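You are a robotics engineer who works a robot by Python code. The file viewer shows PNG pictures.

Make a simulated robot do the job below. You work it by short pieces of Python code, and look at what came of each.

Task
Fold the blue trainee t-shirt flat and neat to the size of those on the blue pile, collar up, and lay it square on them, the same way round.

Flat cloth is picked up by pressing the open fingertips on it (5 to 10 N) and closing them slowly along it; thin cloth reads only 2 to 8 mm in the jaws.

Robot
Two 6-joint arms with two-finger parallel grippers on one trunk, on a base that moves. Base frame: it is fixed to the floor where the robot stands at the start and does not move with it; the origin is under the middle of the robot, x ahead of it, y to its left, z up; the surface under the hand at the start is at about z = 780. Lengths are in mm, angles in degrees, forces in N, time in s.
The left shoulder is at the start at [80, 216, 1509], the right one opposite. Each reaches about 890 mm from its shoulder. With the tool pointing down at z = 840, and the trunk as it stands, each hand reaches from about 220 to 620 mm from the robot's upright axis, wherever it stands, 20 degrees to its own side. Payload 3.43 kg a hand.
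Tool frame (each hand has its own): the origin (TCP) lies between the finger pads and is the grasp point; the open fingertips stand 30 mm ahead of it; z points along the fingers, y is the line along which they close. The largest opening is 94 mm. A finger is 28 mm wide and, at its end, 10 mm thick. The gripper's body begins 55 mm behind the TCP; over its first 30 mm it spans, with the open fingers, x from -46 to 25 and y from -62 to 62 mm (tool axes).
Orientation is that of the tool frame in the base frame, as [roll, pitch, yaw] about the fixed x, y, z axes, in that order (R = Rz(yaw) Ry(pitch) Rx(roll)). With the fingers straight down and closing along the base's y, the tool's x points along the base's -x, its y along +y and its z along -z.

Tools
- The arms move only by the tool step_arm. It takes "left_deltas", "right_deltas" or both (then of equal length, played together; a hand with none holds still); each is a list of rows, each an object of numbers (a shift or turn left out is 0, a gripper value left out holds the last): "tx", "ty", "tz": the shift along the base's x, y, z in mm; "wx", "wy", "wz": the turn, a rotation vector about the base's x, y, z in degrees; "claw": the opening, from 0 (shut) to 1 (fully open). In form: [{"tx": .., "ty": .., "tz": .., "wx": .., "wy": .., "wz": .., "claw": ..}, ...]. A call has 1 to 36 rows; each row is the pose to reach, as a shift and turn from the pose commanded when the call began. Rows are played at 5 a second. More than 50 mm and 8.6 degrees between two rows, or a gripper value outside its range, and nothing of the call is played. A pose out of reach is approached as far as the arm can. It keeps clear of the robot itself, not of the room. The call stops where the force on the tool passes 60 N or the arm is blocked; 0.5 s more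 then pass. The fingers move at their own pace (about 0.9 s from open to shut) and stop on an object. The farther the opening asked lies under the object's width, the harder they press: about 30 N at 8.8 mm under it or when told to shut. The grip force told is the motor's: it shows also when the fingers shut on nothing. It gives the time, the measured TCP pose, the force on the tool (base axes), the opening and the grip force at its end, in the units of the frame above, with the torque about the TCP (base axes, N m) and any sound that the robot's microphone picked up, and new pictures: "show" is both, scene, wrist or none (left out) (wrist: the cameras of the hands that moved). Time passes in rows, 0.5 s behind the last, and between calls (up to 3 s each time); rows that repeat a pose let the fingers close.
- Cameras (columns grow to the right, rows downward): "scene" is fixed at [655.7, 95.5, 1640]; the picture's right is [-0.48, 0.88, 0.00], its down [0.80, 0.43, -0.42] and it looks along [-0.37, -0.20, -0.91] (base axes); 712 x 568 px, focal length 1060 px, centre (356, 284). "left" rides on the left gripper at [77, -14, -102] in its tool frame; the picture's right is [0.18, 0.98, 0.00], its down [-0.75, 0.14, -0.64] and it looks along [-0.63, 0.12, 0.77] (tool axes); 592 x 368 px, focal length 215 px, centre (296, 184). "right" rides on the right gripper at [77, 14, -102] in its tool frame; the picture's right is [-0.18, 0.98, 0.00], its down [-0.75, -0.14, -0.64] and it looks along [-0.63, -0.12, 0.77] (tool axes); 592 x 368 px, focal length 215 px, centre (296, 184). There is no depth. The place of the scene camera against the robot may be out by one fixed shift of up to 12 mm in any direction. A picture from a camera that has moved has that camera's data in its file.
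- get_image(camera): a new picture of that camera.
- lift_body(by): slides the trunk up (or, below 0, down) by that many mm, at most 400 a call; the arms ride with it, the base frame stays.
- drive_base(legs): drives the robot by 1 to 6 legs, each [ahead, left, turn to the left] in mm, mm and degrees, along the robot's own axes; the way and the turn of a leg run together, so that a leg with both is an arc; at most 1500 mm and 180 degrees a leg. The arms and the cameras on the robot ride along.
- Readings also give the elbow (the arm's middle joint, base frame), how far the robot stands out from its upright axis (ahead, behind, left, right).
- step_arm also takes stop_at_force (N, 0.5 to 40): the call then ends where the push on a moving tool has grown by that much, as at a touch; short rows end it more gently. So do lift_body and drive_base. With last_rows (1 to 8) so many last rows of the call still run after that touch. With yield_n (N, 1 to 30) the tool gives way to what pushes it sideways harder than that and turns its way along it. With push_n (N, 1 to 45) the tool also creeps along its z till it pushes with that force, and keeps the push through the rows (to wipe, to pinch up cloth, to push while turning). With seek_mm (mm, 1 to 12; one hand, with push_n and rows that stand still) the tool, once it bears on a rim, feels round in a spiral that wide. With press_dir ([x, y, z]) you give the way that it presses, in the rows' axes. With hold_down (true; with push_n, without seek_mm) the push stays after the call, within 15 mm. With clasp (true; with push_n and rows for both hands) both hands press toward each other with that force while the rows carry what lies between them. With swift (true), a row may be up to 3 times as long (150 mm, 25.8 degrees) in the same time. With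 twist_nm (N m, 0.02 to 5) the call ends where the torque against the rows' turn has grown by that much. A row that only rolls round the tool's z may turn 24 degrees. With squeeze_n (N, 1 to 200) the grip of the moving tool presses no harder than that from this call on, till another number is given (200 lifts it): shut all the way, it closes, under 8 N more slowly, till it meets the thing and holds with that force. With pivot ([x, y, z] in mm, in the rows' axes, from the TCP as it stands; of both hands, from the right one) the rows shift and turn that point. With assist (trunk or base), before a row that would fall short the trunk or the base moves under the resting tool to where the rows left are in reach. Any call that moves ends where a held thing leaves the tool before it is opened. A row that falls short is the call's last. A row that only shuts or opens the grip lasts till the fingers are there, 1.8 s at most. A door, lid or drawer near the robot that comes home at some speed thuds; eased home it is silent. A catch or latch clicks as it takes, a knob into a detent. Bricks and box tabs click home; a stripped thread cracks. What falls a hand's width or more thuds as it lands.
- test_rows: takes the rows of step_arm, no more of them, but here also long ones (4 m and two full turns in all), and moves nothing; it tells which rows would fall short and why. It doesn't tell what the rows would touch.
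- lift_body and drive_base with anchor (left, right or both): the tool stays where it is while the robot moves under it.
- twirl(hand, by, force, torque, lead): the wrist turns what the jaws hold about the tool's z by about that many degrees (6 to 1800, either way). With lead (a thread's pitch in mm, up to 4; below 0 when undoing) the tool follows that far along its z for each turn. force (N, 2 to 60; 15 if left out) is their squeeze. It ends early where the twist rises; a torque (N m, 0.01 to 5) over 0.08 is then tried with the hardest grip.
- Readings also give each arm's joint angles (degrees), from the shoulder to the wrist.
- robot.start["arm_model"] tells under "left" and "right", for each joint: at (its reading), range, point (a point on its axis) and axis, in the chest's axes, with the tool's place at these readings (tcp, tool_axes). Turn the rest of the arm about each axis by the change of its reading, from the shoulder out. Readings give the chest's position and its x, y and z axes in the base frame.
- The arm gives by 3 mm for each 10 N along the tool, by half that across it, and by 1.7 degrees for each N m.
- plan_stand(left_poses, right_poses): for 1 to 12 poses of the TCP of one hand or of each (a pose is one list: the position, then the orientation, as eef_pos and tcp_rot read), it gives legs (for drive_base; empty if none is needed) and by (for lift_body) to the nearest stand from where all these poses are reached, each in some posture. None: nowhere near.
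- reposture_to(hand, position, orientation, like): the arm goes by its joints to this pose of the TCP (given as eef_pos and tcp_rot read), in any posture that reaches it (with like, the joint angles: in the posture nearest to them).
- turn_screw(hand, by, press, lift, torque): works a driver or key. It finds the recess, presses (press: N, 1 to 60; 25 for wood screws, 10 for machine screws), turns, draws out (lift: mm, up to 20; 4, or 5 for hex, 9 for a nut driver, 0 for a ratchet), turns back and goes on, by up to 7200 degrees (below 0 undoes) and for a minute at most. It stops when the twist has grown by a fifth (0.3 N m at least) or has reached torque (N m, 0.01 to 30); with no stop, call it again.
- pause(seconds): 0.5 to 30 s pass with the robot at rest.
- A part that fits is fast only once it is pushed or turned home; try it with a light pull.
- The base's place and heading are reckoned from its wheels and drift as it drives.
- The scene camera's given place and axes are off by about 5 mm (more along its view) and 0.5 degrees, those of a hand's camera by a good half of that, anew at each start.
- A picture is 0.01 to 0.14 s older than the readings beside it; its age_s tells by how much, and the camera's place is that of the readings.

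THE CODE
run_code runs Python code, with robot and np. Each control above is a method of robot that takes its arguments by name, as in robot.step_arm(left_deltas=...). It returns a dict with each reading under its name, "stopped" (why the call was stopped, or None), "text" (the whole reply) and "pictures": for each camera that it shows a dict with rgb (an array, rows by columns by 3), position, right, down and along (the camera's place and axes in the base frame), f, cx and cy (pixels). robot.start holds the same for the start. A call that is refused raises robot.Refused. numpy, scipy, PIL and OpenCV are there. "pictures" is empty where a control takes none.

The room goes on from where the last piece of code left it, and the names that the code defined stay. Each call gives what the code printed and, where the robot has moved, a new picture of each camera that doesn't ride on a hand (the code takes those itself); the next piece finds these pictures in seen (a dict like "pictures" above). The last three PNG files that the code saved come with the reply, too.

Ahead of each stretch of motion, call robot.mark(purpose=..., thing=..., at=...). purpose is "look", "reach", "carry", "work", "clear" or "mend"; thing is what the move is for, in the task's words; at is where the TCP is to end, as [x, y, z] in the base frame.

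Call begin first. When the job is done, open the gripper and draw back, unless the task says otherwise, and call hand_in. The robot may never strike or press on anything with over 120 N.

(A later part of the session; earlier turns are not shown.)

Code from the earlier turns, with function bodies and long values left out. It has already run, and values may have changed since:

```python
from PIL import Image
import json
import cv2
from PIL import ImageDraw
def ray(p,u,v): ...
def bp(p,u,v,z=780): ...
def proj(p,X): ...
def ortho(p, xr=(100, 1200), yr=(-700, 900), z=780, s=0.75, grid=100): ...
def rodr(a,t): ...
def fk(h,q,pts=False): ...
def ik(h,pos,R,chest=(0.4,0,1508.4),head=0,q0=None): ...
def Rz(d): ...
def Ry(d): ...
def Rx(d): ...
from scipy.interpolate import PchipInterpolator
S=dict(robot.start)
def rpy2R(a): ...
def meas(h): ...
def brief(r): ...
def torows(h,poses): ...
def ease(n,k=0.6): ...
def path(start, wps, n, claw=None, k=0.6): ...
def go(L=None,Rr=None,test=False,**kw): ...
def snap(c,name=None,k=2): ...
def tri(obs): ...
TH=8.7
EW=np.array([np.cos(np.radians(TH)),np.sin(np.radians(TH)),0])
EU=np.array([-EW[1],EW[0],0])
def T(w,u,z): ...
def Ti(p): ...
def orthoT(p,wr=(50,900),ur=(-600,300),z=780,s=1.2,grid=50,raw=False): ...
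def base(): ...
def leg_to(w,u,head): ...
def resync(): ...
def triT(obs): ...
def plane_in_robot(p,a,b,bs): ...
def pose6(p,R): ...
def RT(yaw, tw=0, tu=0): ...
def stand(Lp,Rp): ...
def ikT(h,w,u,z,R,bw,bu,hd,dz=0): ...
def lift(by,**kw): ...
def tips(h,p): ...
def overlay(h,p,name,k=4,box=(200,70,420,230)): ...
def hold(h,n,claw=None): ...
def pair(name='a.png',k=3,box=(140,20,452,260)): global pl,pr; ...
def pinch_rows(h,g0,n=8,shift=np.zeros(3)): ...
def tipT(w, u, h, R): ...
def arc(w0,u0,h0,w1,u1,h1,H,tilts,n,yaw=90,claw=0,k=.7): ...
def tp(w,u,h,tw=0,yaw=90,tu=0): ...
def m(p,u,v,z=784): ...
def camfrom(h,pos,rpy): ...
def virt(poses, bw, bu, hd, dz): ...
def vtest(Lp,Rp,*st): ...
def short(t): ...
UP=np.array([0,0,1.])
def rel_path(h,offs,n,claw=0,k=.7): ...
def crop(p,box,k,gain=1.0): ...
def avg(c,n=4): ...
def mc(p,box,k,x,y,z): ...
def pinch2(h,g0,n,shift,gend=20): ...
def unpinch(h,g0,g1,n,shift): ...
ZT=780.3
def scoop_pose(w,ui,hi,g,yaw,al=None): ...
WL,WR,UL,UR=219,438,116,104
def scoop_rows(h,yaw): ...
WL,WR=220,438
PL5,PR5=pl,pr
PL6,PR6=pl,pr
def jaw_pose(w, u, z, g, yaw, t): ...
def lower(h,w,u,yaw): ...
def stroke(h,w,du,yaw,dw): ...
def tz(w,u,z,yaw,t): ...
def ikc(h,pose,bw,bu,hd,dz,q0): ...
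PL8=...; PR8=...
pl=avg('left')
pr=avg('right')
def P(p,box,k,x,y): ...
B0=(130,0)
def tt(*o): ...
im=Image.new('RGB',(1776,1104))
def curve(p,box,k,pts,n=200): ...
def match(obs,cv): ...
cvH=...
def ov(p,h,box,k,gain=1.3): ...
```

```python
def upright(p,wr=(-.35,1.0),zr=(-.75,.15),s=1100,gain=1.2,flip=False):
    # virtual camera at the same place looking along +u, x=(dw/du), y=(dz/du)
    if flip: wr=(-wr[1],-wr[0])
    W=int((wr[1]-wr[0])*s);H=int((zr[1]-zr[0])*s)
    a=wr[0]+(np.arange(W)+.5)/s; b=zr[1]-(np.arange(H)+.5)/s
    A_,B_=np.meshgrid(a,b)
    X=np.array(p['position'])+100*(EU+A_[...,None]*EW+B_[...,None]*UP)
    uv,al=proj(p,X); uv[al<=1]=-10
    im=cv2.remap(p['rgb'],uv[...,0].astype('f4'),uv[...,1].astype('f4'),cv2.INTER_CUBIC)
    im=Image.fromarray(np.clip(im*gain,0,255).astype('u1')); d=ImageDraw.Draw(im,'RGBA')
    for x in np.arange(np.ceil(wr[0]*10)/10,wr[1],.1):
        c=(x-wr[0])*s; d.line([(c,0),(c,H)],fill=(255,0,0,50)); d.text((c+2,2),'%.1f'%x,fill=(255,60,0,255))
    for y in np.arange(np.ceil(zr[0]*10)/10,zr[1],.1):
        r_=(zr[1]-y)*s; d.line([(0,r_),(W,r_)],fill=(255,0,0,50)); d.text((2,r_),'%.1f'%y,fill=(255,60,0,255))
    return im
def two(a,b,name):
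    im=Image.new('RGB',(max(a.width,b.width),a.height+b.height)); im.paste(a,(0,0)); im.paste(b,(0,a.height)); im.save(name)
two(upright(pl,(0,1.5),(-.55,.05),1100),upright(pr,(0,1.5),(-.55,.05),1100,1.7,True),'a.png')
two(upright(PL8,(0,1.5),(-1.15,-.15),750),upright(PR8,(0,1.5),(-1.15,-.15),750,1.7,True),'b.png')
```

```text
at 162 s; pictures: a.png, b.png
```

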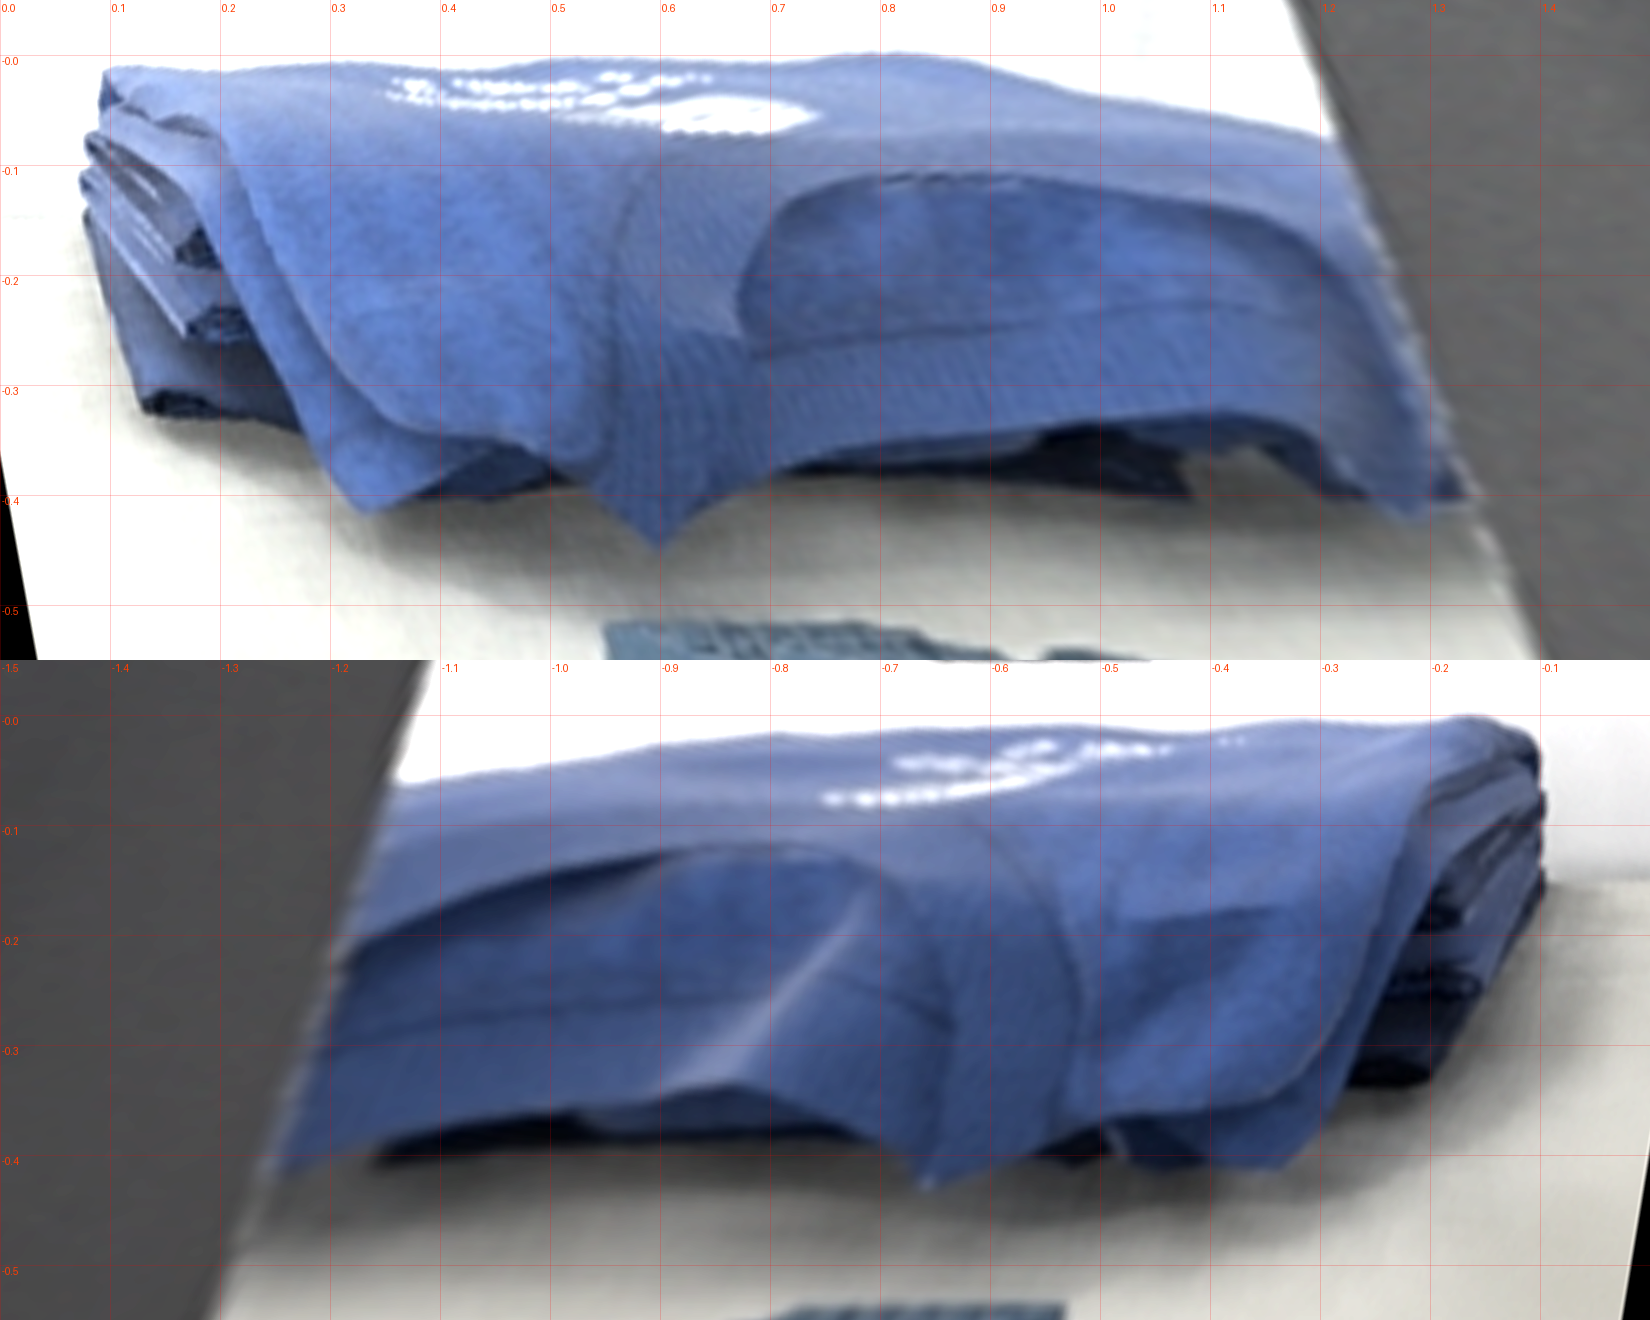

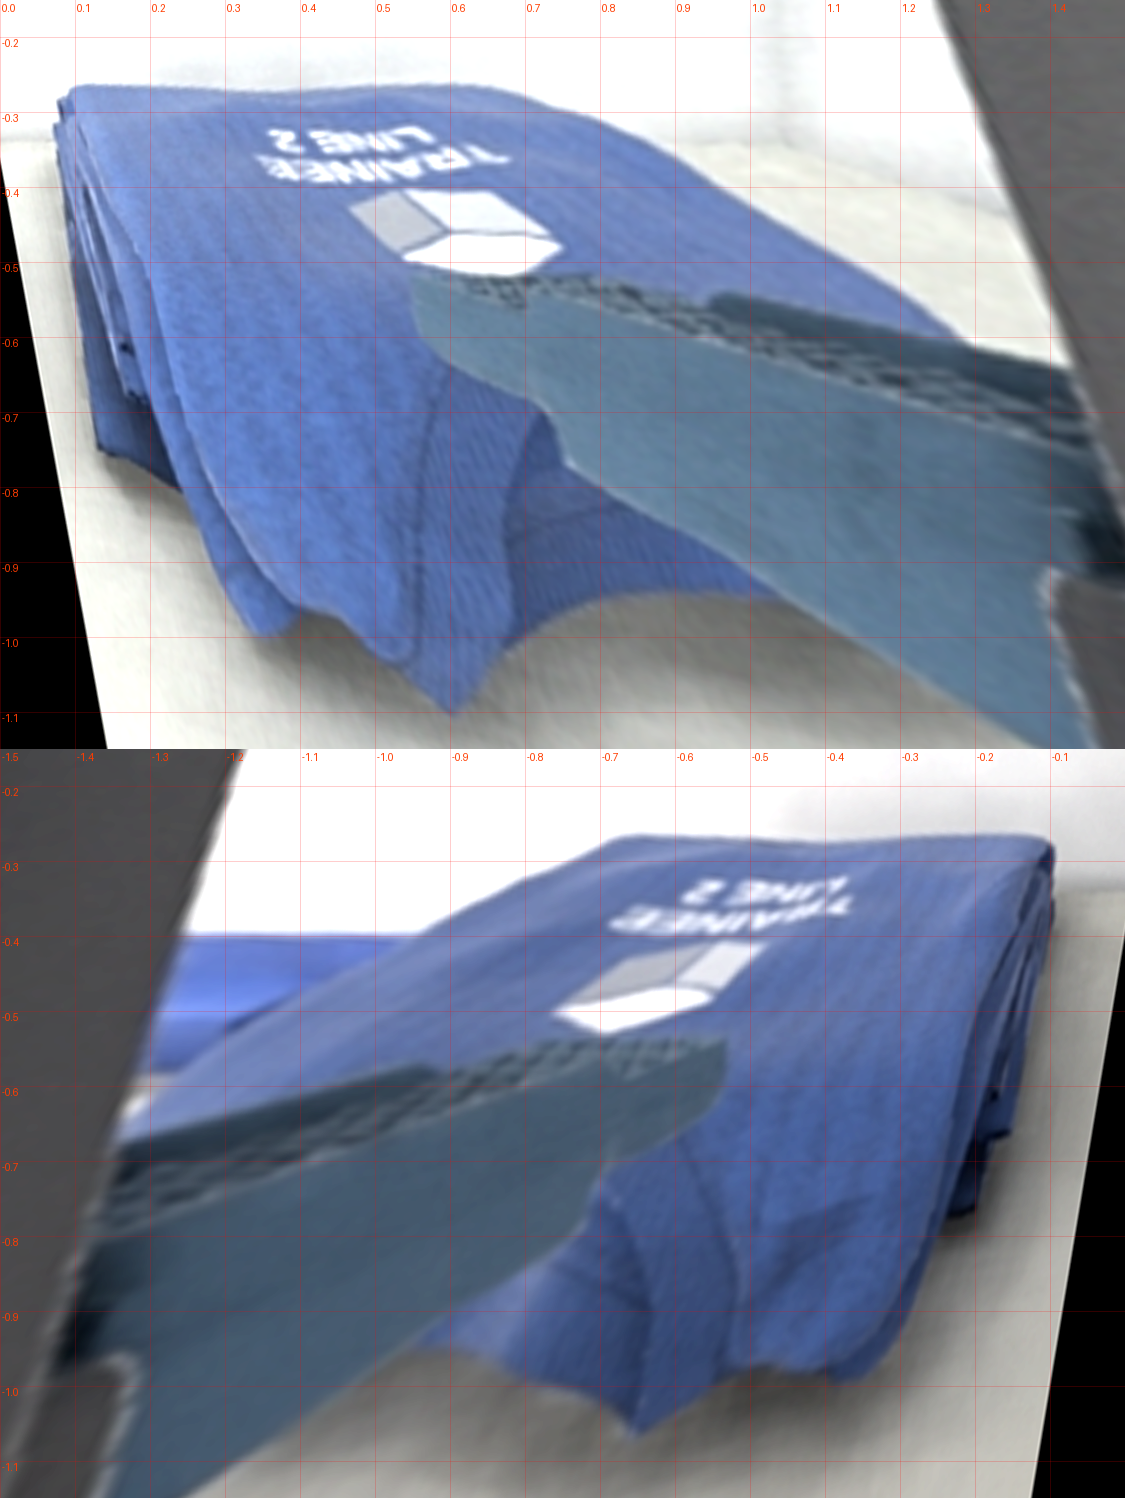

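```python
am=robot.start['arm_model']['right']
print(json.dumps(am)[:1800])
print({k:v for k,v in S.items() if k not in('text',)})
```

```text
{"at": [9.48, 16.82, 0.0, 94.93, -0.02, -111.67, -9.5], "range": [[-107.0, 107.0], [-66.0, 124.0], [0.0, 0.0], [2.0, 147.0], [-164.0, 164.0], [-115.0, 115.0], [-172.0, 172.0]], "point": [[79.6, -215.6, 102.1], [79.6, -215.6, 0.2], [110.7, -220.8, -103.8], [218.1, -238.7, -336.0], [324.7, -256.5, -332.6], [522.5, -289.6, -252.6], [522.6, -289.6, -322.6]], "axis": [[0.0002, 0.0, -1.0], [-0.1647, -0.9863, 0.0], [0.0, 0.0, 0.0], [-0.1647, -0.9863, 0.0], [0.916, -0.153, 0.3708], [-0.1649, -0.9863, 0.0003], [0.0017, -0.0006, -1.0]], "slides": [false, false, false, false, false, false, false], "tcp": [522.9, -289.7, -457.6], "tool_axes": [[-1.0, -0.0001, -0.0017], [-0.0001, 1.0, -0.0006], [0.0017, -0.0006, -1.0]]}
{'stopped': None, 'time_s': 162.0, 'left_eef_pos': [264.3, 310.1, 857.4], 'left_tcp_rot': [107.2, 0.4, -171.3], 'left_contact_force': [-2.2, 0.9, -0.2], 'left_wrist_torque': [0.45, 0.17, -0.07], 'left_gripper_width': 70.8, 'left_finger_force': 0.2, 'left_joint angles': [-56.2, 32.7, 0.0, 55.6, -72.9, -81.4, -0.5], 'left_elbow': [-9.0, 24.0, 964.0], 'right_eef_pos': [477.8, 342.6, 857.2], 'right_tcp_rot': [-107.1, -0.6, 8.9], 'right_contact_force': [2.1, -0.9, 5.0], 'right_wrist_torque': [-0.29, -0.26, 0.3], 'right_gripper_width': 70.4, 'right_finger_force': 0.1, 'right_joint angles': [28.6, 15.2, 0.0, 83.0, 64.4, -59.2, -159.7], 'right_elbow': [280.0, -75.0, 909.0], 'trunk travel left (down, up)': [-580.0, 260.0], 'robot x, y, heading': [-45.7, -182.3, 73.5], 'stands out': [700.0, 400.0, 350.0, 490.0], 'chest position': [-42.9, -181.6, 1248.8], 'chest axes': [[0.2886, 0.9574, 0.0], [-0.9574, 0.2886, 0.0001], [0.0001, 0.0, 1.0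]], 'pictures': {'scene': {'position': array([ 655.7,   95.5, 1640. ]), 'right': array([-0.4775,  0.8786,  0.    ]), 'down': array([ 0.7956,  0.4323, -0.4245]), 'along': array([-0.373 , -0.2027, -0.9054]), 'f': 1059.9, 'cx': 356.0, 'cy': 284.0, 'age_s': 0.015, 'rgb': array([[[208, 207, 205],
        [205, 204, 202],
        [203, 204, 202],
        ...,
        [ 82,  81,  82],
        [ 88,  87,  89],
        [ 98,  97,  99]],

       [[206, 206, 204],
        [204, 204, 203],
        [205, 204, 203],
        ...,
        [ 83,  83,  84],
        [ 93,  92,  93],
        [105, 103, 105]],

       [[206, 205, 204],
        [205, 205, 204],
        [205, 205, 204],
        ...,
        [ 89,  88,  89],
        [ 99,  98,  99],
        [110, 110, 111]],

       ...,

       [[ 66,  86, 138],
        [ 67,  89, 141],
        [ 69,  90, 143],
        ...,
        [ 57,  57,  56],
        [ 59,  58,  58],
        [ 61,  61,  60]],

       [[ 62,  81, 131],
        [ 63,  83, 132],
        [ 67,  87, 138],
        ...,
        [ 58,  57,  56],
        [ 58,  58,  57],
        [ 59,  58,  57]],

       [[ 66,  83, 131],
        [ 64,  82, 131],
        [ 64,  84, 133],
        ...,
        [ 57,  58,  56],
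        [ 57,  57,  55],
        [ 57,  56,  55]]], shape=(568, 712, 3), dtype=uint8)}, 'right': {'position': array([ 446.1, -276.2, 1152.4]), 'right': array([ 1.853e-01,  9.827e-01, -6.000e-04]), 'down': array([ 0.7531, -0.1416,  0.6424]), 'along': array([ 0.6312, -0.1194, -0.7664]), 'f': 214.6, 'cx': 296.0, 'cy': 184.0, 'age_s': 0.016, 'rgb': array([[[ 81,  84,  84],
        [ 83,  86,  86],
        [ 83,  85,  86],
        ...,
        [ 67,  87, 134],
        [ 68,  88, 136],
        [ 66,  87, 133]],

       [[ 84,  87,  86],
        [ 83,  86,  86],
        [ 83,  86,  87],
        ...,
        [ 68,  89, 135],
        [ 68,  88, 135],
        [ 66,  87, 134]],

       [[ 84,  86,  86],
        [ 82,  86,  85],
        [ 82,  84,  85],
        ...,
        [ 69,  88, 134],
        [ 68,  87, 133],
        [ 66,  87, 133]],

       ...,

       [[215, 212, 209],
        [216, 212, 209],
        [216, 212, 209],
        ...,
        [222, 221, 222],
        [222, 221, 223],
        [223, 223, 223]],

       [[215, 210, 208],
        [216, 212, 209],
        [216, 212, 210],
        ...,
        [221, 220, 222],
        [224, 222, 223],
        [223, 223, 222]],

       [[216, 212, 210],
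        [217, 213, 211],
        [218, 213, 211],
        ...,
        [219, 220, 221],
        [222, 222, 222],
        [223, 223, 223]]], shape=(368, 592, 3), dtype=uint8)}, 'left': {'position': array([ 460.1,  183.8, 1164.3]), 'right': array([-1.825e-01,  9.832e-01,  1.000e-04]), 'down': array([0.7541, 0.1399, 0.6417]), 'along': array([ 0.6309,  0.1173, -0.767 ]), 'f': 214.6, 'cx': 296.0, 'cy': 184.0, 'age_s': 0.015, 'rgb': array([[[ 91, 117, 178],
        [ 95, 124, 182],
        [ 94, 124, 181],
        ...,
        [ 74,  93, 142],
        [ 72,  92, 140],
        [ 70,  93, 141]],

       [[ 90, 117, 179],
        [ 92, 118, 180],
        [ 92, 119, 181],
        ...,
        [ 74,  93, 139],
        [ 70,  91, 135],
        [ 69,  88, 134]],

       [[ 89, 114, 178],
        [ 89, 115, 177],
        [ 90, 118, 182],
        ...,
        [ 78,  97, 140],
        [ 76,  96, 136],
        [ 74,  92, 135]],

       ...,

       [[232, 230, 236],
        [233, 234, 236],
        [228, 231, 230],
        ...,
        [226, 231, 229],
        [227, 231, 230],
        [226, 231, 231]],

       [[229, 233, 238],
        [234, 240, 238],
        [231, 237, 236],
        ...,
        [222, 227, 225],
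        [224, 228, 227],
        [225, 228, 227]],

       [[226, 233, 235],
        [229, 237, 239],
        [234, 237, 239],
        ...,
        [224, 227, 224],
        [226, 229, 226],
        [233, 235, 232]]], shape=(368, 592, 3), dtype=uint8)}}, 'arm_model': {'left': {'at': [-2.07, 18.51, 0.0, 94.72, -0.01, -113.18, 2.06], 'range': [[-107.0, 107.0], [-66.0, 124.0], [0.0, 0.0], [2.0, 147.0], [-164.0, 164.0], [-115.0, 115.0], [-172.0, 172.0]], 'point': [[79.6, 215.7, 102.1], [79.6, 215.7, 0.2], [114.1, 214.4, -102.9], [229.7, 210.2, -331.7], [337.7, 206.3, -325.6], [536.0, 199.2, -240.4], [536.0, 199.2, -310.4]], 'axis': [[-0.0002, 0.0, 1.0], [-0.0361, -0.9993, 0.0], [0.0, 0.0, 0.0], [-0.0361, -0.9993, 0.0], [-0.9183, 0.0332, -0.3945], [-0.036, -0.9994, -0.0001], [-0.001, -0.0001, 1.0]], 'slides': [False, False, False, False, False, False, False], 'tcp': [536.1, 199.2, -445.4], 'tool_axes': [[-1.0, 0.0002, -0.001], [0.0002, 1.0, 0.0001], [0.001, 0.0001, -1.0]]}, 'right': {'at': [9.48, 16.82, 0.0, 94.93, -0.02, -111.67, -9.5], 'range': [[-107.0, 107.0], [-66.0, 124.0], [0.0, 0.0], [2.0, 147.0], [-164.0, 164.0], [-115.0, 115.0], [-172.0, 172.0]], 'point': [[79.6, -215.6, 102.1], [79.6, -215.6, 0.2], [110.7, -220.8, -103.8], [218.1, -238.7, -336.0], [324.7, -256.5, -332.6], [522.5, -289.6, -252.6], [522.6, -289.6, -322.6]], 'axis': [[0.0002, 0.0, -1.0], [-0.1647, -0.9863, 0.0], [0.0, 0.0, 0.0], [-0.1647, -0.9863, 0.0], [0.916, -0.153, 0.3708], [-0.1649, -0.9863, 0.0003], [0.0017, -0.0006, -1.0]], 'slides': [False, False, False, False, False, False, False], 'tcp': [522.9, -289.7, -457.6], 'tool_axes': [[-1.0, -0.0001, -0.0017], [-0.0001, 1.0, -0.0006], [0.0017, -0.0006, -1.0]]}}, "left joints allow a turn about the tool's z of": [170.0, -170.0], "right joints allow a turn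 about the tool's z of": [330.0, -10.0], 'left_mean force': [-0.09, -0.26, 7.15], 'right_mean force': [1.28, -0.19, 8.2], 'stops so far': 1, 'stopped in leg 1': "the robot was blocked (the scanner: something stands in the base's way); the commanded pose is now the measured one"}
at 162 s; pictures: none, as the robot has not moved
```

```python
YAW={'left':0.5,'right':180.5}
def RS(h,psi,t): return Rz(-psi if h=='left' else psi)@RT(YAW[h],0,t)
def tipP(h,w,u,z,psi,t):
    R=RS(h,psi,t); return (T(w,u,z)-30*R[:,2],R)
qL=S['left_joint angles'];qR=S['right_joint angles']
for st in [(-73,-173.5,64.8,-260),(-66,-60,65,-260),(-66,20,65,-260),(-66,80,65,-260),(-66,80,80,-260),(-66,80,50,-260)]:
    print('stand',st)
    for psi,t in [(0,70),(25,65),(45,65),(45,55)]:
        print('  psi',psi,'t',t)
        for u_,z_ in [(415,815),(500,855),(620,855)]:
            print('     u',u_,'R',ikc('right',tipP('right',535,u_,z_,psi,t),*st,qR),' L',ikc('left',tipP('left',295,u_,z_,psi,t),*st,qL))
```

```text
03.0, 137.0, 908.0])
     u 500 R ([25, 43, 0, 46, 62, -74, -172], 14, [371.0, 98.0, 1008.0])  L ([-40, 20, 0, 82, -46, -54, -39], 0, [-83.0, 172.0, 922.0])
     u 620 R ([15, 56, 0, 25, 60, -55, -172], 53, [370.0, 165.0, 1075.0])  L ([-28, 31, 0, 64, -40, -41, -44], 0, [-51.0, 236.0, 959.0])
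  psi 45 t 65
     u 415 R ([30, 39, 0, 53, 59, -92, -172], 65, [372.0, 66.0, 988.0])  L ([-42, 8, 0, 92, -31, -41, -56], 0, [-148.0, 138.0, 895.0])
     u 500 R ([24, 48, 0, 42, 58, -84, -172], 66, [386.0, 113.0, 1034.0])  L ([-32, 15, 0, 90, -16, -42, -73], 0, [-120.0, 175.0, 908.0])
     u 620 R ([16, 57, 0, 27, 56, -66, -172], 104, [375.0, 166.0, 1082.0])  L ([-20, 28, 0, 70, -1, -33, -89], 0, [-84.0, 245.0, 946.0])
  psi 45 t 55
     u 415 R ([28, 40, 0, 54, 50, -94, -172], 52, [373.0, 77.0, 995.0])  L ([-41, 12, 0, 94, -21, -54, -65], 0, [-129.0, 148.0, 901.0])
     u 500 R ([22, 51, 0, 41, 50, -86, -172], 53, [387.0, 126.0, 1048.0])  L ([-31, 19, 0, 90, -11, -55, -77], 0, [-100.0, 190.0, 919.0])
     u 620 R ([14, 60, 0, 24, 47, -66, -172], 93, [374.0, 178.0, 1100.0])  L ([-20, 32, 0, 70, -1, -47, -89], 0, [-68.0, 260.0, 961.0])
stand (-66, 20, 65, -260)
  psi 0 t 70
     u 415 R ([38, 10, 0, 86, 65, -67, -164], 0, [251.0, 47.0, 898.0])  L ([-64, 29, 0, 58, -70, -88, 3], 0, [-20.0, 188.0, 949.0])
     u 500 R ([28, 18, 0, 83, 60, -61, -155], 0, [280.0, 88.0, 915.0])  L ([-55, 30, 0, 64, -69, -81, -6], 0, [-19.0, 222.0, 953.0])
     u 620 R ([18, 33, 0, 59, 61, -47, -158], 0, [318.0, 166.0, 963.0])  L ([-43, 37, 0, 51, -69, -68, -6], 0, [3.0, 278.0, 983.0])
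  psi 25 t 65
     u 415 R ([39, 25, 0, 71, 63, -90, -172], 16, [329.0, 82.0, 934.0])  L ([-60, 13, 0, 86, -58, -67, -22], 0, [-113.0, 194.0, 903.0])
     u 500 R ([31, 34, 0, 61, 64, -84, -172], 3, [357.0, 130.0, 968.0])  L ([-49, 16, 0, 89, -51, -62, -34], 0, [-99.0, 220.0, 910.0])
     u 620 R ([21, 48, 0, 38, 61, -68, -172], 24, [375.0, 203.0, 1032.0])  L ([-36, 23, 0, 77, -44, -50, -41], 0, [-73.0, 270.0, 931.0])
  psi 45 t 65
     u 415 R ([37, 32, 0, 63, 61, -102, -172], 59, [362.0, 106.0, 962.0])  L ([-53, 4, 0, 97, -41, -48, -44], 0, [-167.0, 196.0, 890.0])
     u 500 R ([30, 41, 0, 53, 61, -95, -172], 51, [382.0, 152.0, 1000.0])  L ([-41, 9, 0, 98, -26, -47, -62], 0, [-143.0, 221.0, 896.0])
     u 620 R ([21, 51, 0, 37, 57, -79, -172], 76, [384.0, 213.0, 1051.0])  L ([-27, 19, 0, 84, -11, -39, -78], 0, [-107.0, 276.0, 918.0])
  psi 45 t 55
     u 415 R ([35, 33, 0, 66, 52, -103, -172], 49, [362.0, 115.0, 965.0])  L ([-51, 7, 0, 99, -29, -60, -54], 0, [-147.0, 203.0, 894.0])
     u 500 R ([29, 43, 0, 55, 52, -97, -172], 39, [383.0, 164.0, 1008.0])  L ([-40, 13, 0, 99, -19, -60, -68], 0, [-120.0, 234.0, 904.0])
     u 620 R ([20, 54, 0, 34, 49, -79, -172], 63, [385.0, 226.0, 1068.0])  L ([-27, 23, 0, 85, -7, -53, -81], 0, [-89.0, 291.0, 930.0])
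stand (-66, 80, 65, -260)
  psi 0 t 70
     u 415 R ([45, 6, 0, 91, 67, -74, -167], 0, [234.0, 86.0, 892.0])  L ([-70, 29, 0, 57, -70, -94, 6], 0, [-18.0, 224.0, 951.0])
     u 500 R ([35, 12, 0, 90, 62, -67, -157], 0, [261.0, 118.0, 902.0])  L ([-61, 28, 0, 66, -70, -88, -5], 0, [-24.0, 257.0, 947.0])
     u 620 R ([23, 24, 0, 73, 59, -54, -156], 0, [298.0, 184.0, 934.0])  L ([-48, 33, 0, 59, -69, -75, -7], 0, [-10.0, 308.0, 964.0])
  psi 25 t 65
     u 415 R ([45, 21, 0, 77, 64, -97, -172], 18, [315.0, 116.0, 922.0])  L ([-68, 12, 0, 86, -61, -74, -17], 0, [-114.0, 238.0, 903.0])
     u 500 R ([37, 28, 0, 70, 65, -91, -172], 0, [343.0, 157.0, 947.0])  L ([-57, 14, 0, 92, -54, -68, -30], 0, [-108.0, 261.0, 905.0])
     u 620 R ([26, 40, 0, 50, 63, -77, -172], 11, [368.0, 226.0, 997.0])  L ([-42, 19, 0, 84, -47, -56, -38], 0, [-87.0, 303.0, 918.0])
  psi 45 t 65
     u 415 R ([43, 29, 0, 69, 62, -109, -172], 59, [354.0, 138.0, 948.0])  L ([-62, 3, 0, 99, -48, -55, -36], 0, [-174.0, 246.0, 888.0])
     u 500 R ([35, 36, 0, 61, 62, -103, -172], 45, [376.0, 182.0, 978.0])  L ([-49, 6, 0, 102, -34, -51, -53], 0, [-157.0, 263.0, 892.0])
     u 620 R ([26, 46, 0, 45, 59, -87, -172], 61, [385.0, 243.0, 1025.0])  L ([-34, 13, 0, 92, -18, -43, -70], 0, [-126.0, 305.0, 904.0])
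  psi 45 t 55
     u 415 R ([41, 29, 0, 73, 54, -110, -172], 50, [352.0, 146.0, 949.0])  L ([-60, 6, 0, 101, -36, -64, -47], 0, [-154.0, 250.0, 892.0])
     u 500 R ([33, 37, 0, 64, 54, -104, -172], 34, [375.0, 191.0, 983.0])  L ([-48, 10, 0, 103, -25, -64, -61], 0, [-134.0, 273.0, 898.0])
     u 620 R ([24, 49, 0, 44, 50, -89, -172], 48, [387.0, 256.0, 1037.0])  L ([-33, 18, 0, 93, -13, -57, -75], 0, [-105.0, 320.0, 914.0])
stand (-66, 80, 80, -260)
  psi 0 t 70
     u 415 R ([69, 4, 0, 94, 69, -82, -169], 0, [221.0, 133.0, 890.0])  L ([-80, 38, 0, 42, -70, -87, 10], 0, [-11.0, 195.0, 987.0])
     u 500 R ([57, 8, 0, 95, 64, -74, -159], 0, [243.0, 156.0, 896.0])  L ([-72, 37, 0, 51, -70, -81, -1], 0, [-18.0, 233.0, 983.0])
     u 620 R ([43, 18, 0, 82, 60, -61, -156], 0, [279.0, 209.0, 916.0])  L ([-60, 47, 0, 33, -72, -68, 3], 0, [7.0, 294.0, 1027.0])
  psi 25 t 65
     u 415 R ([67, 18, 0, 82, 64, -104, -172], 24, [304.0, 154.0, 915.0])  L ([-77, 19, 0, 78, -60, -68, -18], 0, [-114.0, 204.0, 917.0])
     u 500 R ([58, 24, 0, 77, 66, -97, -172], 1, [329.0, 188.0, 933.0])  L ([-67, 21, 0, 81, -53, -63, -30], 0, [-105.0, 234.0, 924.0])
     u 620 R ([47, 34, 0, 60, 64, -84, -172], 4, [356.0, 250.0, 970.0])  L ([-54, 28, 0, 70, -48, -50, -36], 0, [-82.0, 286.0, 947.0])
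  psi 45 t 65
     u 415 R ([64, 26, 0, 73, 64, -115, -172], 62, [343.0, 173.0, 938.0])  L ([-70, 9, 0, 90, -44, -49, -40], 0, [-170.0, 212.0, 897.0])
     u 500 R ([56, 32, 0, 67, 64, -109, -172], 43, [366.0, 213.0, 963.0])  L ([-59, 14, 0, 92, -31, -47, -56], 0, [-151.0, 238.0, 905.0])
     u 620 R ([45, 41, 0, 53, 61, -95, -172], 52, [380.0, 272.0, 1001.0])  L ([-46, 23, 0, 79, -17, -38, -71], 0, [-120.0, 292.0, 928.0])
  psi 45 t 55
     u 415 R ([62, 25, 0, 79, 56, -115, -172], 56, [339.0, 180.0, 936.0])  L ([-69, 13, 0, 92, -32, -60, -51], 0, [-152.0, 218.0, 903.0])
     u 500 R ([54, 33, 0, 71, 56, -111, -172], 34, [365.0, 221.0, 965.0])  L ([-58, 18, 0, 93, -22, -60, -64], 0, [-130.0, 249.0, 914.0])
     u 620 R ([44, 43, 0, 54, 52, -97, -172], 40, [381.0, 284.0, 1009.0])  L ([-46, 27, 0, 79, -11, -51, -76], 0, [-102.0, 306.0, 942.0])
stand (-66, 80, 50, -260)
  psi 0 t 70
     u 415 R ([24, 12, 0, 84, 66, -67, -165], 0, [249.0, 52.0, 901.0])  L ([-60, 21, 0, 71, -70, -100, 2], 0, [-18.0, 251.0, 923.0])
     u 500 R ([14, 19, 0, 80, 61, -61, -157], 0, [276.0, 93.0, 919.0])  L ([-50, 19, 0, 80, -70, -93, -8], 0, [-24.0, 280.0, 919.0])
     u 620 R ([4, 34, 0, 56, 62, -48, -161], 0, [314.0, 171.0, 970.0])  L ([-36, 22, 0, 76, -68, -80, -12], 0, [-15.0, 321.0, 927.0])
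  psi 25 t 65
     u 415 R ([25, 26, 0, 69, 63, -90, -172], 19, [325.0, 86.0, 940.0])  L ([-59, 5, 0, 95, -62, -80, -16], 0, [-110.0, 269.0, 891.0])
     u 500 R ([17, 35, 0, 59, 63, -84, -172], 7, [352.0, 133.0, 974.0])  L ([-46, 6, 0, 102, -56, -73, -29], 0, [-108.0, 285.0, 892.0])
     u 620 R ([7, 49, 0, 37, 61, -68, -172], 29, [367.0, 204.0, 1037.0])  L ([-29, 10, 0, 97, -47, -60, -39], 0, [-89.0, 314.0, 898.0])
  psi 45 t 65
     u 415 R ([23, 34, 0, 61, 60, -102, -172], 64, [356.0, 108.0, 967.0])  L ([-53, -5, 0, 107, -51, -59, -32], 0, [-174.0, 279.0, 884.0])
     u 500 R ([16, 42, 0, 52, 60, -95, -172], 56, [375.0, 154.0, 1005.0])  L ([-38, -3, 0, 112, -37, -55, -51], 0, [-161.0, 284.0, 885.0])
     u 620 R ([7, 52, 0, 36, 57, -78, -172], 81, [376.0, 213.0, 1054.0])  L ([-20, 4, 0, 104, -19, -46, -70], 0, [-126.0, 311.0, 890.0])
  psi 45 t 55
     u 415 R ([21, 34, 0, 64, 52, -103, -172], 53, [356.0, 117.0, 970.0])  L ([-50, -2, 0, 110, -39, -68, -43], 0, [-154.0, 280.0, 885.0])
     u 500 R ([14, 44, 0, 53, 52, -97, -172], 44, [376.0, 165.0, 1013.0])  L ([-36, 1, 0, 114, -27, -67, -59], 0, [-135.0, 291.0, 887.0])
     u 620 R ([5, 55, 0, 34, 48, -79, -172], 69, [376.0, 226.0, 1071.0])  L ([-19, 8, 0, 105, -13, -60, -75], 0, [-103.0, 326.0, 896.0])
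at 162 s; pictures: none, as the robot has not moved
```

```python
for st in [(-68,20,64.8,-260),(-66,70,64.8,-260),(-66,70,75,-260),(-66,70,64.8,-320)]:
    print('stand',st)
    for t in (0,15,30):
        for u_,z_ in [(550,900),(550,847),(640,847),(640,930)]:
            print('  t',t,'u',u_,z_,'R',ikc('right',tipP('right',515,u_,z_,0,t),*st,qR),' L',ikc('left',tipP('left',315,u_,z_,0,t),*st,qL))
```

```text
stand (-68, 20, 64.8, -260)
  t 0 u 550 900 R ([8, 61, 0, 41, 0, -102, -123], 0, [343.0, 282.0, 1107.0])  L ([-31, 62, 0, 39, 0, -101, -33], 0, [50.0, 372.0, 1111.0])
  t 0 u 550 847 R ([8, 61, 0, 31, 0, -92, -123], 0, [342.0, 282.0, 1106.0])  L ([-31, 62, 0, 29, 0, -91, -33], 0, [51.0, 372.0, 1112.0])
  t 0 u 640 847 R ([4, 71, 0, 12, 0, -74, -119], 47, [332.0, 310.0, 1163.0])  L ([-25, 70, 0, 12, 0, -76, -39], 32, [42.0, 411.0, 1162.0])
  t 0 u 640 930 R ([4, 77, 0, 12, 0, -82, -119], 37, [336.0, 317.0, 1205.0])  L ([-25, 77, 0, 12, 0, -85, -39], 22, [48.0, 416.0, 1205.0])
  t 15 u 550 900 R ([11, 49, 0, 64, 9, -101, -124], 0, [335.0, 241.0, 1037.0])  L ([-36, 53, 0, 56, -13, -101, -32], 0, [42.0, 336.0, 1060.0])
  t 15 u 550 847 R ([11, 46, 0, 59, 9, -93, -125], 0, [330.0, 233.0, 1025.0])  L ([-36, 51, 0, 50, -13, -93, -30], 0, [37.0, 333.0, 1050.0])
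  t 15 u 640 847 R ([6, 69, 0, 12, 8, -67, -124], 12, [344.0, 301.0, 1156.0])  L ([-29, 69, 0, 12, -13, -72, -33], 8, [56.0, 391.0, 1156.0])
  t 15 u 640 930 R ([6, 76, 0, 12, 8, -76, -123], 1, [349.0, 308.0, 1200.0])  L ([-29, 70, 0, 27, -12, -87, -36], 0, [56.0, 391.0, 1158.0])
  t 30 u 550 900 R ([14, 39, 0, 78, 18, -93, -125], 0, [325.0, 201.0, 992.0])  L ([-40, 46, 0, 64, -27, -96, -31], 0, [33.0, 304.0, 1026.0])
  t 30 u 550 847 R ([14, 37, 0, 72, 19, -85, -127], 0, [317.0, 191.0, 981.0])  L ([-40, 45, 0, 58, -27, -89, -27], 0, [26.0, 300.0, 1016.0])
  t 30 u 640 847 R ([9, 53, 0, 42, 17, -70, -127], 0, [336.0, 258.0, 1060.0])  L ([-33, 56, 0, 35, -26, -76, -28], 0, [45.0, 354.0, 1079.0])
  t 30 u 640 930 R ([9, 55, 0, 53, 16, -83, -123], 0, [339.0, 263.0, 1070.0])  L ([-33, 57, 0, 48, -25, -89, -35], 0, [47.0, 356.0, 1084.0])
stand (-66, 70, 64.8, -260)
  t 0 u 550 900 R ([10, 51, 0, 62, 0, -113, -126], 0, [338.0, 299.0, 1048.0])  L ([-35, 54, 0, 55, 0, -109, -30], 0, [45.0, 393.0, 1066.0])
  t 0 u 550 847 R ([10, 48, 0, 57, 0, -105, -126], 0, [333.0, 292.0, 1035.0])  L ([-35, 52, 0, 49, 0, -101, -30], 0, [40.0, 390.0, 1056.0])
  t 0 u 640 847 R ([6, 70, 0, 12, 0, -80, -121], 16, [344.0, 354.0, 1161.0])  L ([-28, 70, 0, 12, 0, -81, -36], 10, [56.0, 446.0, 1161.0])
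  t 0 u 640 930 R ([6, 77, 0, 12, 0, -89, -121], 6, [348.0, 361.0, 1204.0])  L ([-28, 74, 0, 20, 0, -93, -36], 0, [60.0, 449.0, 1183.0])
  t 15 u 550 900 R ([14, 42, 0, 78, 10, -108, -125], 0, [331.0, 260.0, 1002.0])  L ([-40, 48, 0, 66, -14, -107, -30], 0, [38.0, 359.0, 1033.0])
  t 15 u 550 847 R ([14, 39, 0, 74, 9, -100, -127], 0, [322.0, 249.0, 988.0])  L ([-40, 45, 0, 61, -14, -99, -28], 0, [30.0, 355.0, 1021.0])
  t 15 u 640 847 R ([8, 54, 0, 44, 8, -85, -124], 0, [338.0, 313.0, 1067.0])  L ([-32, 57, 0, 39, -13, -87, -32], 0, [45.0, 407.0, 1081.0])
  t 15 u 640 930 R ([8, 57, 0, 53, 8, -97, -122], 0, [343.0, 320.0, 1083.0])  L ([-32, 59, 0, 49, -13, -100, -35], 0, [51.0, 411.0, 1093.0])
  t 30 u 550 900 R ([17, 33, 0, 89, 20, -98, -126], 0, [319.0, 220.0, 967.0])  L ([-45, 43, 0, 72, -29, -101, -29], 0, [29.0, 328.0, 1007.0])
  t 30 u 550 847 R ([17, 30, 0, 84, 20, -91, -129], 0, [308.0, 208.0, 954.0])  L ([-45, 40, 0, 66, -28, -95, -25], 0, [19.0, 324.0, 996.0])
  t 30 u 640 847 R ([12, 43, 0, 62, 18, -80, -126], 0, [326.0, 269.0, 1007.0])  L ([-37, 48, 0, 51, -26, -85, -29], 0, [33.0, 372.0, 1035.0])
  t 30 u 640 930 R ([12, 46, 0, 70, 17, -91, -123], 0, [335.0, 281.0, 1026.0])  L ([-37, 51, 0, 61, -26, -96, -34], 0, [42.0, 377.0, 1050.0])
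stand (-66, 70, 75, -260)
  t 0 u 550 900 R ([23, 44, 0, 73, 0, -115, -128], 14, [334.0, 314.0, 1016.0])  L ([-44, 66, 0, 30, 0, -96, -31], 0, [42.0, 383.0, 1137.0])
  t 0 u 550 847 R ([23, 42, 0, 69, 0, -111, -128], 0, [326.0, 304.0, 1003.0])  L ([-44, 70, 0, 12, 0, -82, -31], 2, [48.0, 387.0, 1160.0])
  t 0 u 640 847 R ([18, 60, 0, 33, 0, -93, -123], 0, [343.0, 371.0, 1101.0])  L ([-37, 70, 0, 12, 0, -76, -37], 38, [27.0, 418.0, 1162.0])
  t 0 u 640 930 R ([18, 62, 0, 45, 0, -106, -123], 0, [345.0, 375.0, 1111.0])  L ([-37, 77, 0, 12, 0, -84, -37], 27, [33.0, 423.0, 1205.0])
  t 15 u 550 900 R ([27, 37, 0, 87, 11, -112, -127], 0, [327.0, 276.0, 981.0])  L ([-48, 56, 0, 50, -14, -99, -29], 0, [33.0, 347.0, 1077.0])
  t 15 u 550 847 R ([27, 33, 0, 83, 10, -105, -128], 0, [316.0, 264.0, 966.0])  L ([-48, 55, 0, 43, -13, -91, -27], 0, [30.0, 345.0, 1069.0])
  t 15 u 640 847 R ([21, 46, 0, 60, 9, -93, -125], 0, [330.0, 323.0, 1023.0])  L ([-41, 69, 0, 12, -13, -71, -30], 15, [40.0, 398.0, 1156.0])
  t 15 u 640 930 R ([21, 50, 0, 67, 9, -105, -123], 0, [340.0, 336.0, 1045.0])  L ([-41, 76, 0, 12, -13, -80, -32], 3, [47.0, 402.0, 1200.0])
  t 30 u 550 900 R ([31, 29, 0, 96, 22, -102, -127], 0, [313.0, 237.0, 951.0])  L ([-53, 50, 0, 58, -28, -95, -27], 0, [24.0, 315.0, 1042.0])
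  t 30 u 550 847 R ([31, 26, 0, 91, 21, -95, -130], 0, [300.0, 224.0, 938.0])  L ([-53, 48, 0, 52, -28, -88, -23], 0, [19.0, 313.0, 1034.0])
  t 30 u 640 847 R ([24, 36, 0, 73, 18, -86, -127], 0, [318.0, 281.0, 979.0])  L ([-46, 63, 0, 22, -27, -71, -23], 0, [42.0, 369.0, 1117.0])
  t 30 u 640 930 R ([24, 41, 0, 80, 19, -97, -123], 0, [331.0, 298.0, 1000.0])  L ([-46, 61, 0, 41, -26, -87, -31], 0, [38.0, 366.0, 1104.0])
stand (-66, 70, 64.8, -320)
  t 0 u 550 900 R ([10, 56, 0, 60, 0, -115, -126], 19, [348.0, 313.0, 1017.0])  L ([-35, 58, 0, 57, 0, -115, -30], 5, [56.0, 399.0, 1031.0])
  t 0 u 550 847 R ([10, 51, 0, 62, 0, -113, -126], 0, [339.0, 300.0, 990.0])  L ([-35, 55, 0, 55, 0, -110, -30], 0, [46.0, 393.0, 1008.0])
  t 0 u 640 847 R ([6, 75, 0, 12, 0, -86, -121], 8, [348.0, 359.0, 1132.0])  L ([-28, 75, 0, 12, 0, -87, -36], 1, [61.0, 450.0, 1132.0])
  t 0 u 640 930 R ([6, 82, 0, 12, 0, -94, -121], 2, [350.0, 363.0, 1176.0])  L ([-28, 75, 0, 28, 0, -103, -36], 0, [61.0, 449.0, 1131.0])
  t 15 u 550 900 R ([14, 46, 0, 81, 10, -115, -124], 0, [343.0, 274.0, 965.0])  L ([-40, 52, 0, 69, -15, -114, -32], 0, [52.0, 365.0, 995.0])
  t 15 u 550 847 R ([14, 42, 0, 78, 10, -108, -125], 0, [332.0, 261.0, 944.0])  L ([-40, 48, 0, 66, -14, -108, -30], 0, [40.0, 360.0, 975.0])
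  t 15 u 640 847 R ([8, 56, 0, 51, 8, -94, -123], 0, [341.0, 317.0, 1016.0])  L ([-32, 58, 0, 47, -13, -97, -34], 0, [48.0, 409.0, 1027.0])
  t 15 u 640 930 R ([8, 61, 0, 56, 9, -104, -121], 0, [349.0, 330.0, 1046.0])  L ([-32, 63, 0, 52, -13, -106, -37], 0, [59.0, 416.0, 1056.0])
  t 30 u 550 900 R ([17, 38, 0, 92, 21, -106, -123], 0, [335.0, 237.0, 927.0])  L ([-45, 47, 0, 75, -30, -108, -33], 0, [44.0, 333.0, 966.0])
  t 30 u 550 847 R ([17, 34, 0, 89, 20, -99, -126], 0, [321.0, 222.0, 909.0])  L ([-45, 43, 0, 72, -29, -102, -29], 0, [30.0, 328.0, 949.0])
  t 30 u 640 847 R ([12, 45, 0, 68, 17, -89, -124], 0, [332.0, 277.0, 959.0])  L ([-37, 50, 0, 59, -26, -93, -33], 0, [39.0, 376.0, 984.0])
  t 30 u 640 930 R ([12, 51, 0, 73, 18, -98, -121], 0, [345.0, 294.0, 988.0])  L ([-37, 55, 0, 64, -27, -102, -37], 0, [54.0, 384.0, 1012.0])
at 162 s; pictures: none, as the robot has not moved
```

```python
for st in [(-66,70,64.8,-260),(-66,70,64.8,-230),(-66,60,64.8,-260)]:
    print('stand',st)
    for t,u_,z_ in [(10,515,905),(0,520,870),(0,520,845),(0,610,845),(0,610,875),(12,560,960)]:
        print('  t',t,'u',u_,z_,'R',ikc('right',tipP('right',515,u_,z_,0,t),*st,qR),' L',ikc('left',tipP('left',315,u_,z_,0,t),*st,qL))
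st=(-66,70,64.8,-260)
seq=[(10,515,905),(0,520,870),(0,520,845),(0,565,845),(0,610,845),(0,610,875),(12,560,960)]
print(short(vtest([tipP('left',315,u_,z_,0,t) for t,u_,z_ in seq],[tipP('right',515,u_,z_,0,t) for t,u_,z_ in seq],*st)))
print(leg_to(-66,70,TH+64.8), base(), Ti([*base()[:2],0]))
```

```text
stand (-66, 70, 64.8, -260)
  t 10 u 515 905 R ([15, 40, 0, 82, 7, -115, -127], 0, [331.0, 253.0, 997.0])  L ([-41, 47, 0, 69, -10, -112, -27], 0, [39.0, 352.0, 1030.0])
  t 0 u 520 870 R ([12, 44, 0, 68, 0, -113, -127], 0, [331.0, 274.0, 1016.0])  L ([-37, 50, 0, 59, 0, -108, -27], 0, [38.0, 374.0, 1042.0])
  t 0 u 520 845 R ([12, 43, 0, 66, 0, -109, -127], 0, [328.0, 270.0, 1010.0])  L ([-37, 49, 0, 56, 0, -104, -27], 0, [35.0, 372.0, 1037.0])
  t 0 u 610 845 R ([7, 66, 0, 20, 0, -86, -123], 0, [348.0, 344.0, 1136.0])  L ([-30, 65, 0, 23, 0, -88, -34], 0, [55.0, 430.0, 1129.0])
  t 0 u 610 875 R ([7, 64, 0, 30, 0, -94, -123], 0, [345.0, 340.0, 1123.0])  L ([-30, 63, 0, 32, 0, -95, -34], 0, [52.0, 428.0, 1119.0])
  t 12 u 560 960 R ([12, 49, 0, 76, 8, -115, -124], 0, [344.0, 287.0, 1039.0])  L ([-38, 54, 0, 66, -12, -114, -32], 0, [53.0, 377.0, 1065.0])
stand (-66, 70, 64.8, -230)
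  t 10 u 515 905 R ([15, 38, 0, 80, 7, -111, -127], 0, [325.0, 246.0, 1018.0])  L ([-41, 46, 0, 66, -10, -108, -27], 0, [33.0, 349.0, 1052.0])
  t 0 u 520 870 R ([12, 43, 0, 66, 0, -109, -127], 0, [328.0, 270.0, 1039.0])  L ([-37, 48, 0, 55, 0, -104, -27], 0, [34.0, 372.0, 1066.0])
  t 0 u 520 845 R ([12, 42, 0, 63, 0, -105, -127], 0, [325.0, 267.0, 1035.0])  L ([-37, 48, 0, 52, 0, -100, -27], 0, [33.0, 371.0, 1063.0])
  t 0 u 610 845 R ([7, 67, 0, 12, 0, -79, -123], 5, [349.0, 346.0, 1173.0])  L ([-30, 67, 0, 12, 0, -79, -34], 4, [59.0, 433.0, 1173.0])
  t 0 u 610 875 R ([7, 66, 0, 20, 0, -86, -123], 0, [348.0, 344.0, 1166.0])  L ([-30, 65, 0, 23, 0, -88, -34], 0, [55.0, 430.0, 1159.0])
  t 12 u 560 960 R ([12, 47, 0, 74, 8, -111, -124], 0, [338.0, 280.0, 1057.0])  L ([-38, 52, 0, 64, -11, -110, -31], 0, [47.0, 374.0, 1083.0])
stand (-66, 60, 64.8, -260)
  t 10 u 515 905 R ([14, 42, 0, 80, 7, -113, -126], 0, [332.0, 249.0, 1002.0])  L ([-40, 48, 0, 67, -10, -111, -28], 0, [40.0, 347.0, 1034.0])
  t 0 u 520 870 R ([11, 46, 0, 66, 0, -112, -127], 0, [332.0, 271.0, 1023.0])  L ([-36, 51, 0, 57, 0, -107, -28], 0, [39.0, 369.0, 1047.0])
  t 0 u 520 845 R ([11, 45, 0, 63, 0, -108, -127], 0, [330.0, 267.0, 1017.0])  L ([-36, 50, 0, 54, 0, -103, -28], 0, [36.0, 368.0, 1042.0])
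  t 0 u 610 845 R ([7, 70, 0, 12, 0, -81, -122], 5, [349.0, 341.0, 1159.0])  L ([-29, 70, 0, 12, 0, -82, -35], 2, [60.0, 429.0, 1159.0])
  t 0 u 610 875 R ([7, 72, 0, 14, 0, -86, -122], 0, [350.0, 343.0, 1171.0])  L ([-29, 67, 0, 25, 0, -92, -35], 0, [56.0, 425.0, 1139.0])
  t 12 u 560 960 R ([12, 50, 0, 73, 8, -114, -124], 0, [344.0, 283.0, 1046.0])  L ([-37, 55, 0, 64, -11, -113, -32], 0, [53.0, 372.0, 1070.0])
every row is in reach
[223.00879934876744, 97.48107132836108, 0.0] [ -45.7 -182.3   73.5] [ -72.7 -173.3    0. ]
at 162 s; pictures: scene
```

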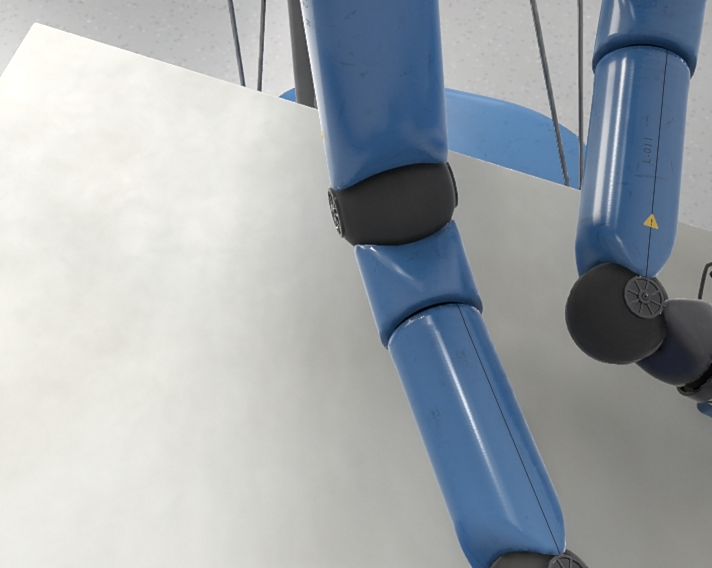

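```python
im=Image.new('RGB',(1776,1104))
for i,p in enumerate([pr,PR8,PR5,PR6]):
    a=Image.fromarray(p['rgb']).resize((888,552),Image.BICUBIC); d=ImageDraw.Draw(a)
    for X in [(35,372,980),(55,430,1070),(0,300,980)]:
        uv,al=proj(p,T(*X)); x,y=uv*1.5
        if al>0: d.ellipse([x-4,y-4,x+4,y+4],outline=(255,0,0))
    im.paste(a,((i%2)*888,(i//2)*552))
im.save('a.png')
```

```text
at 162 s; pictures: a.png
```

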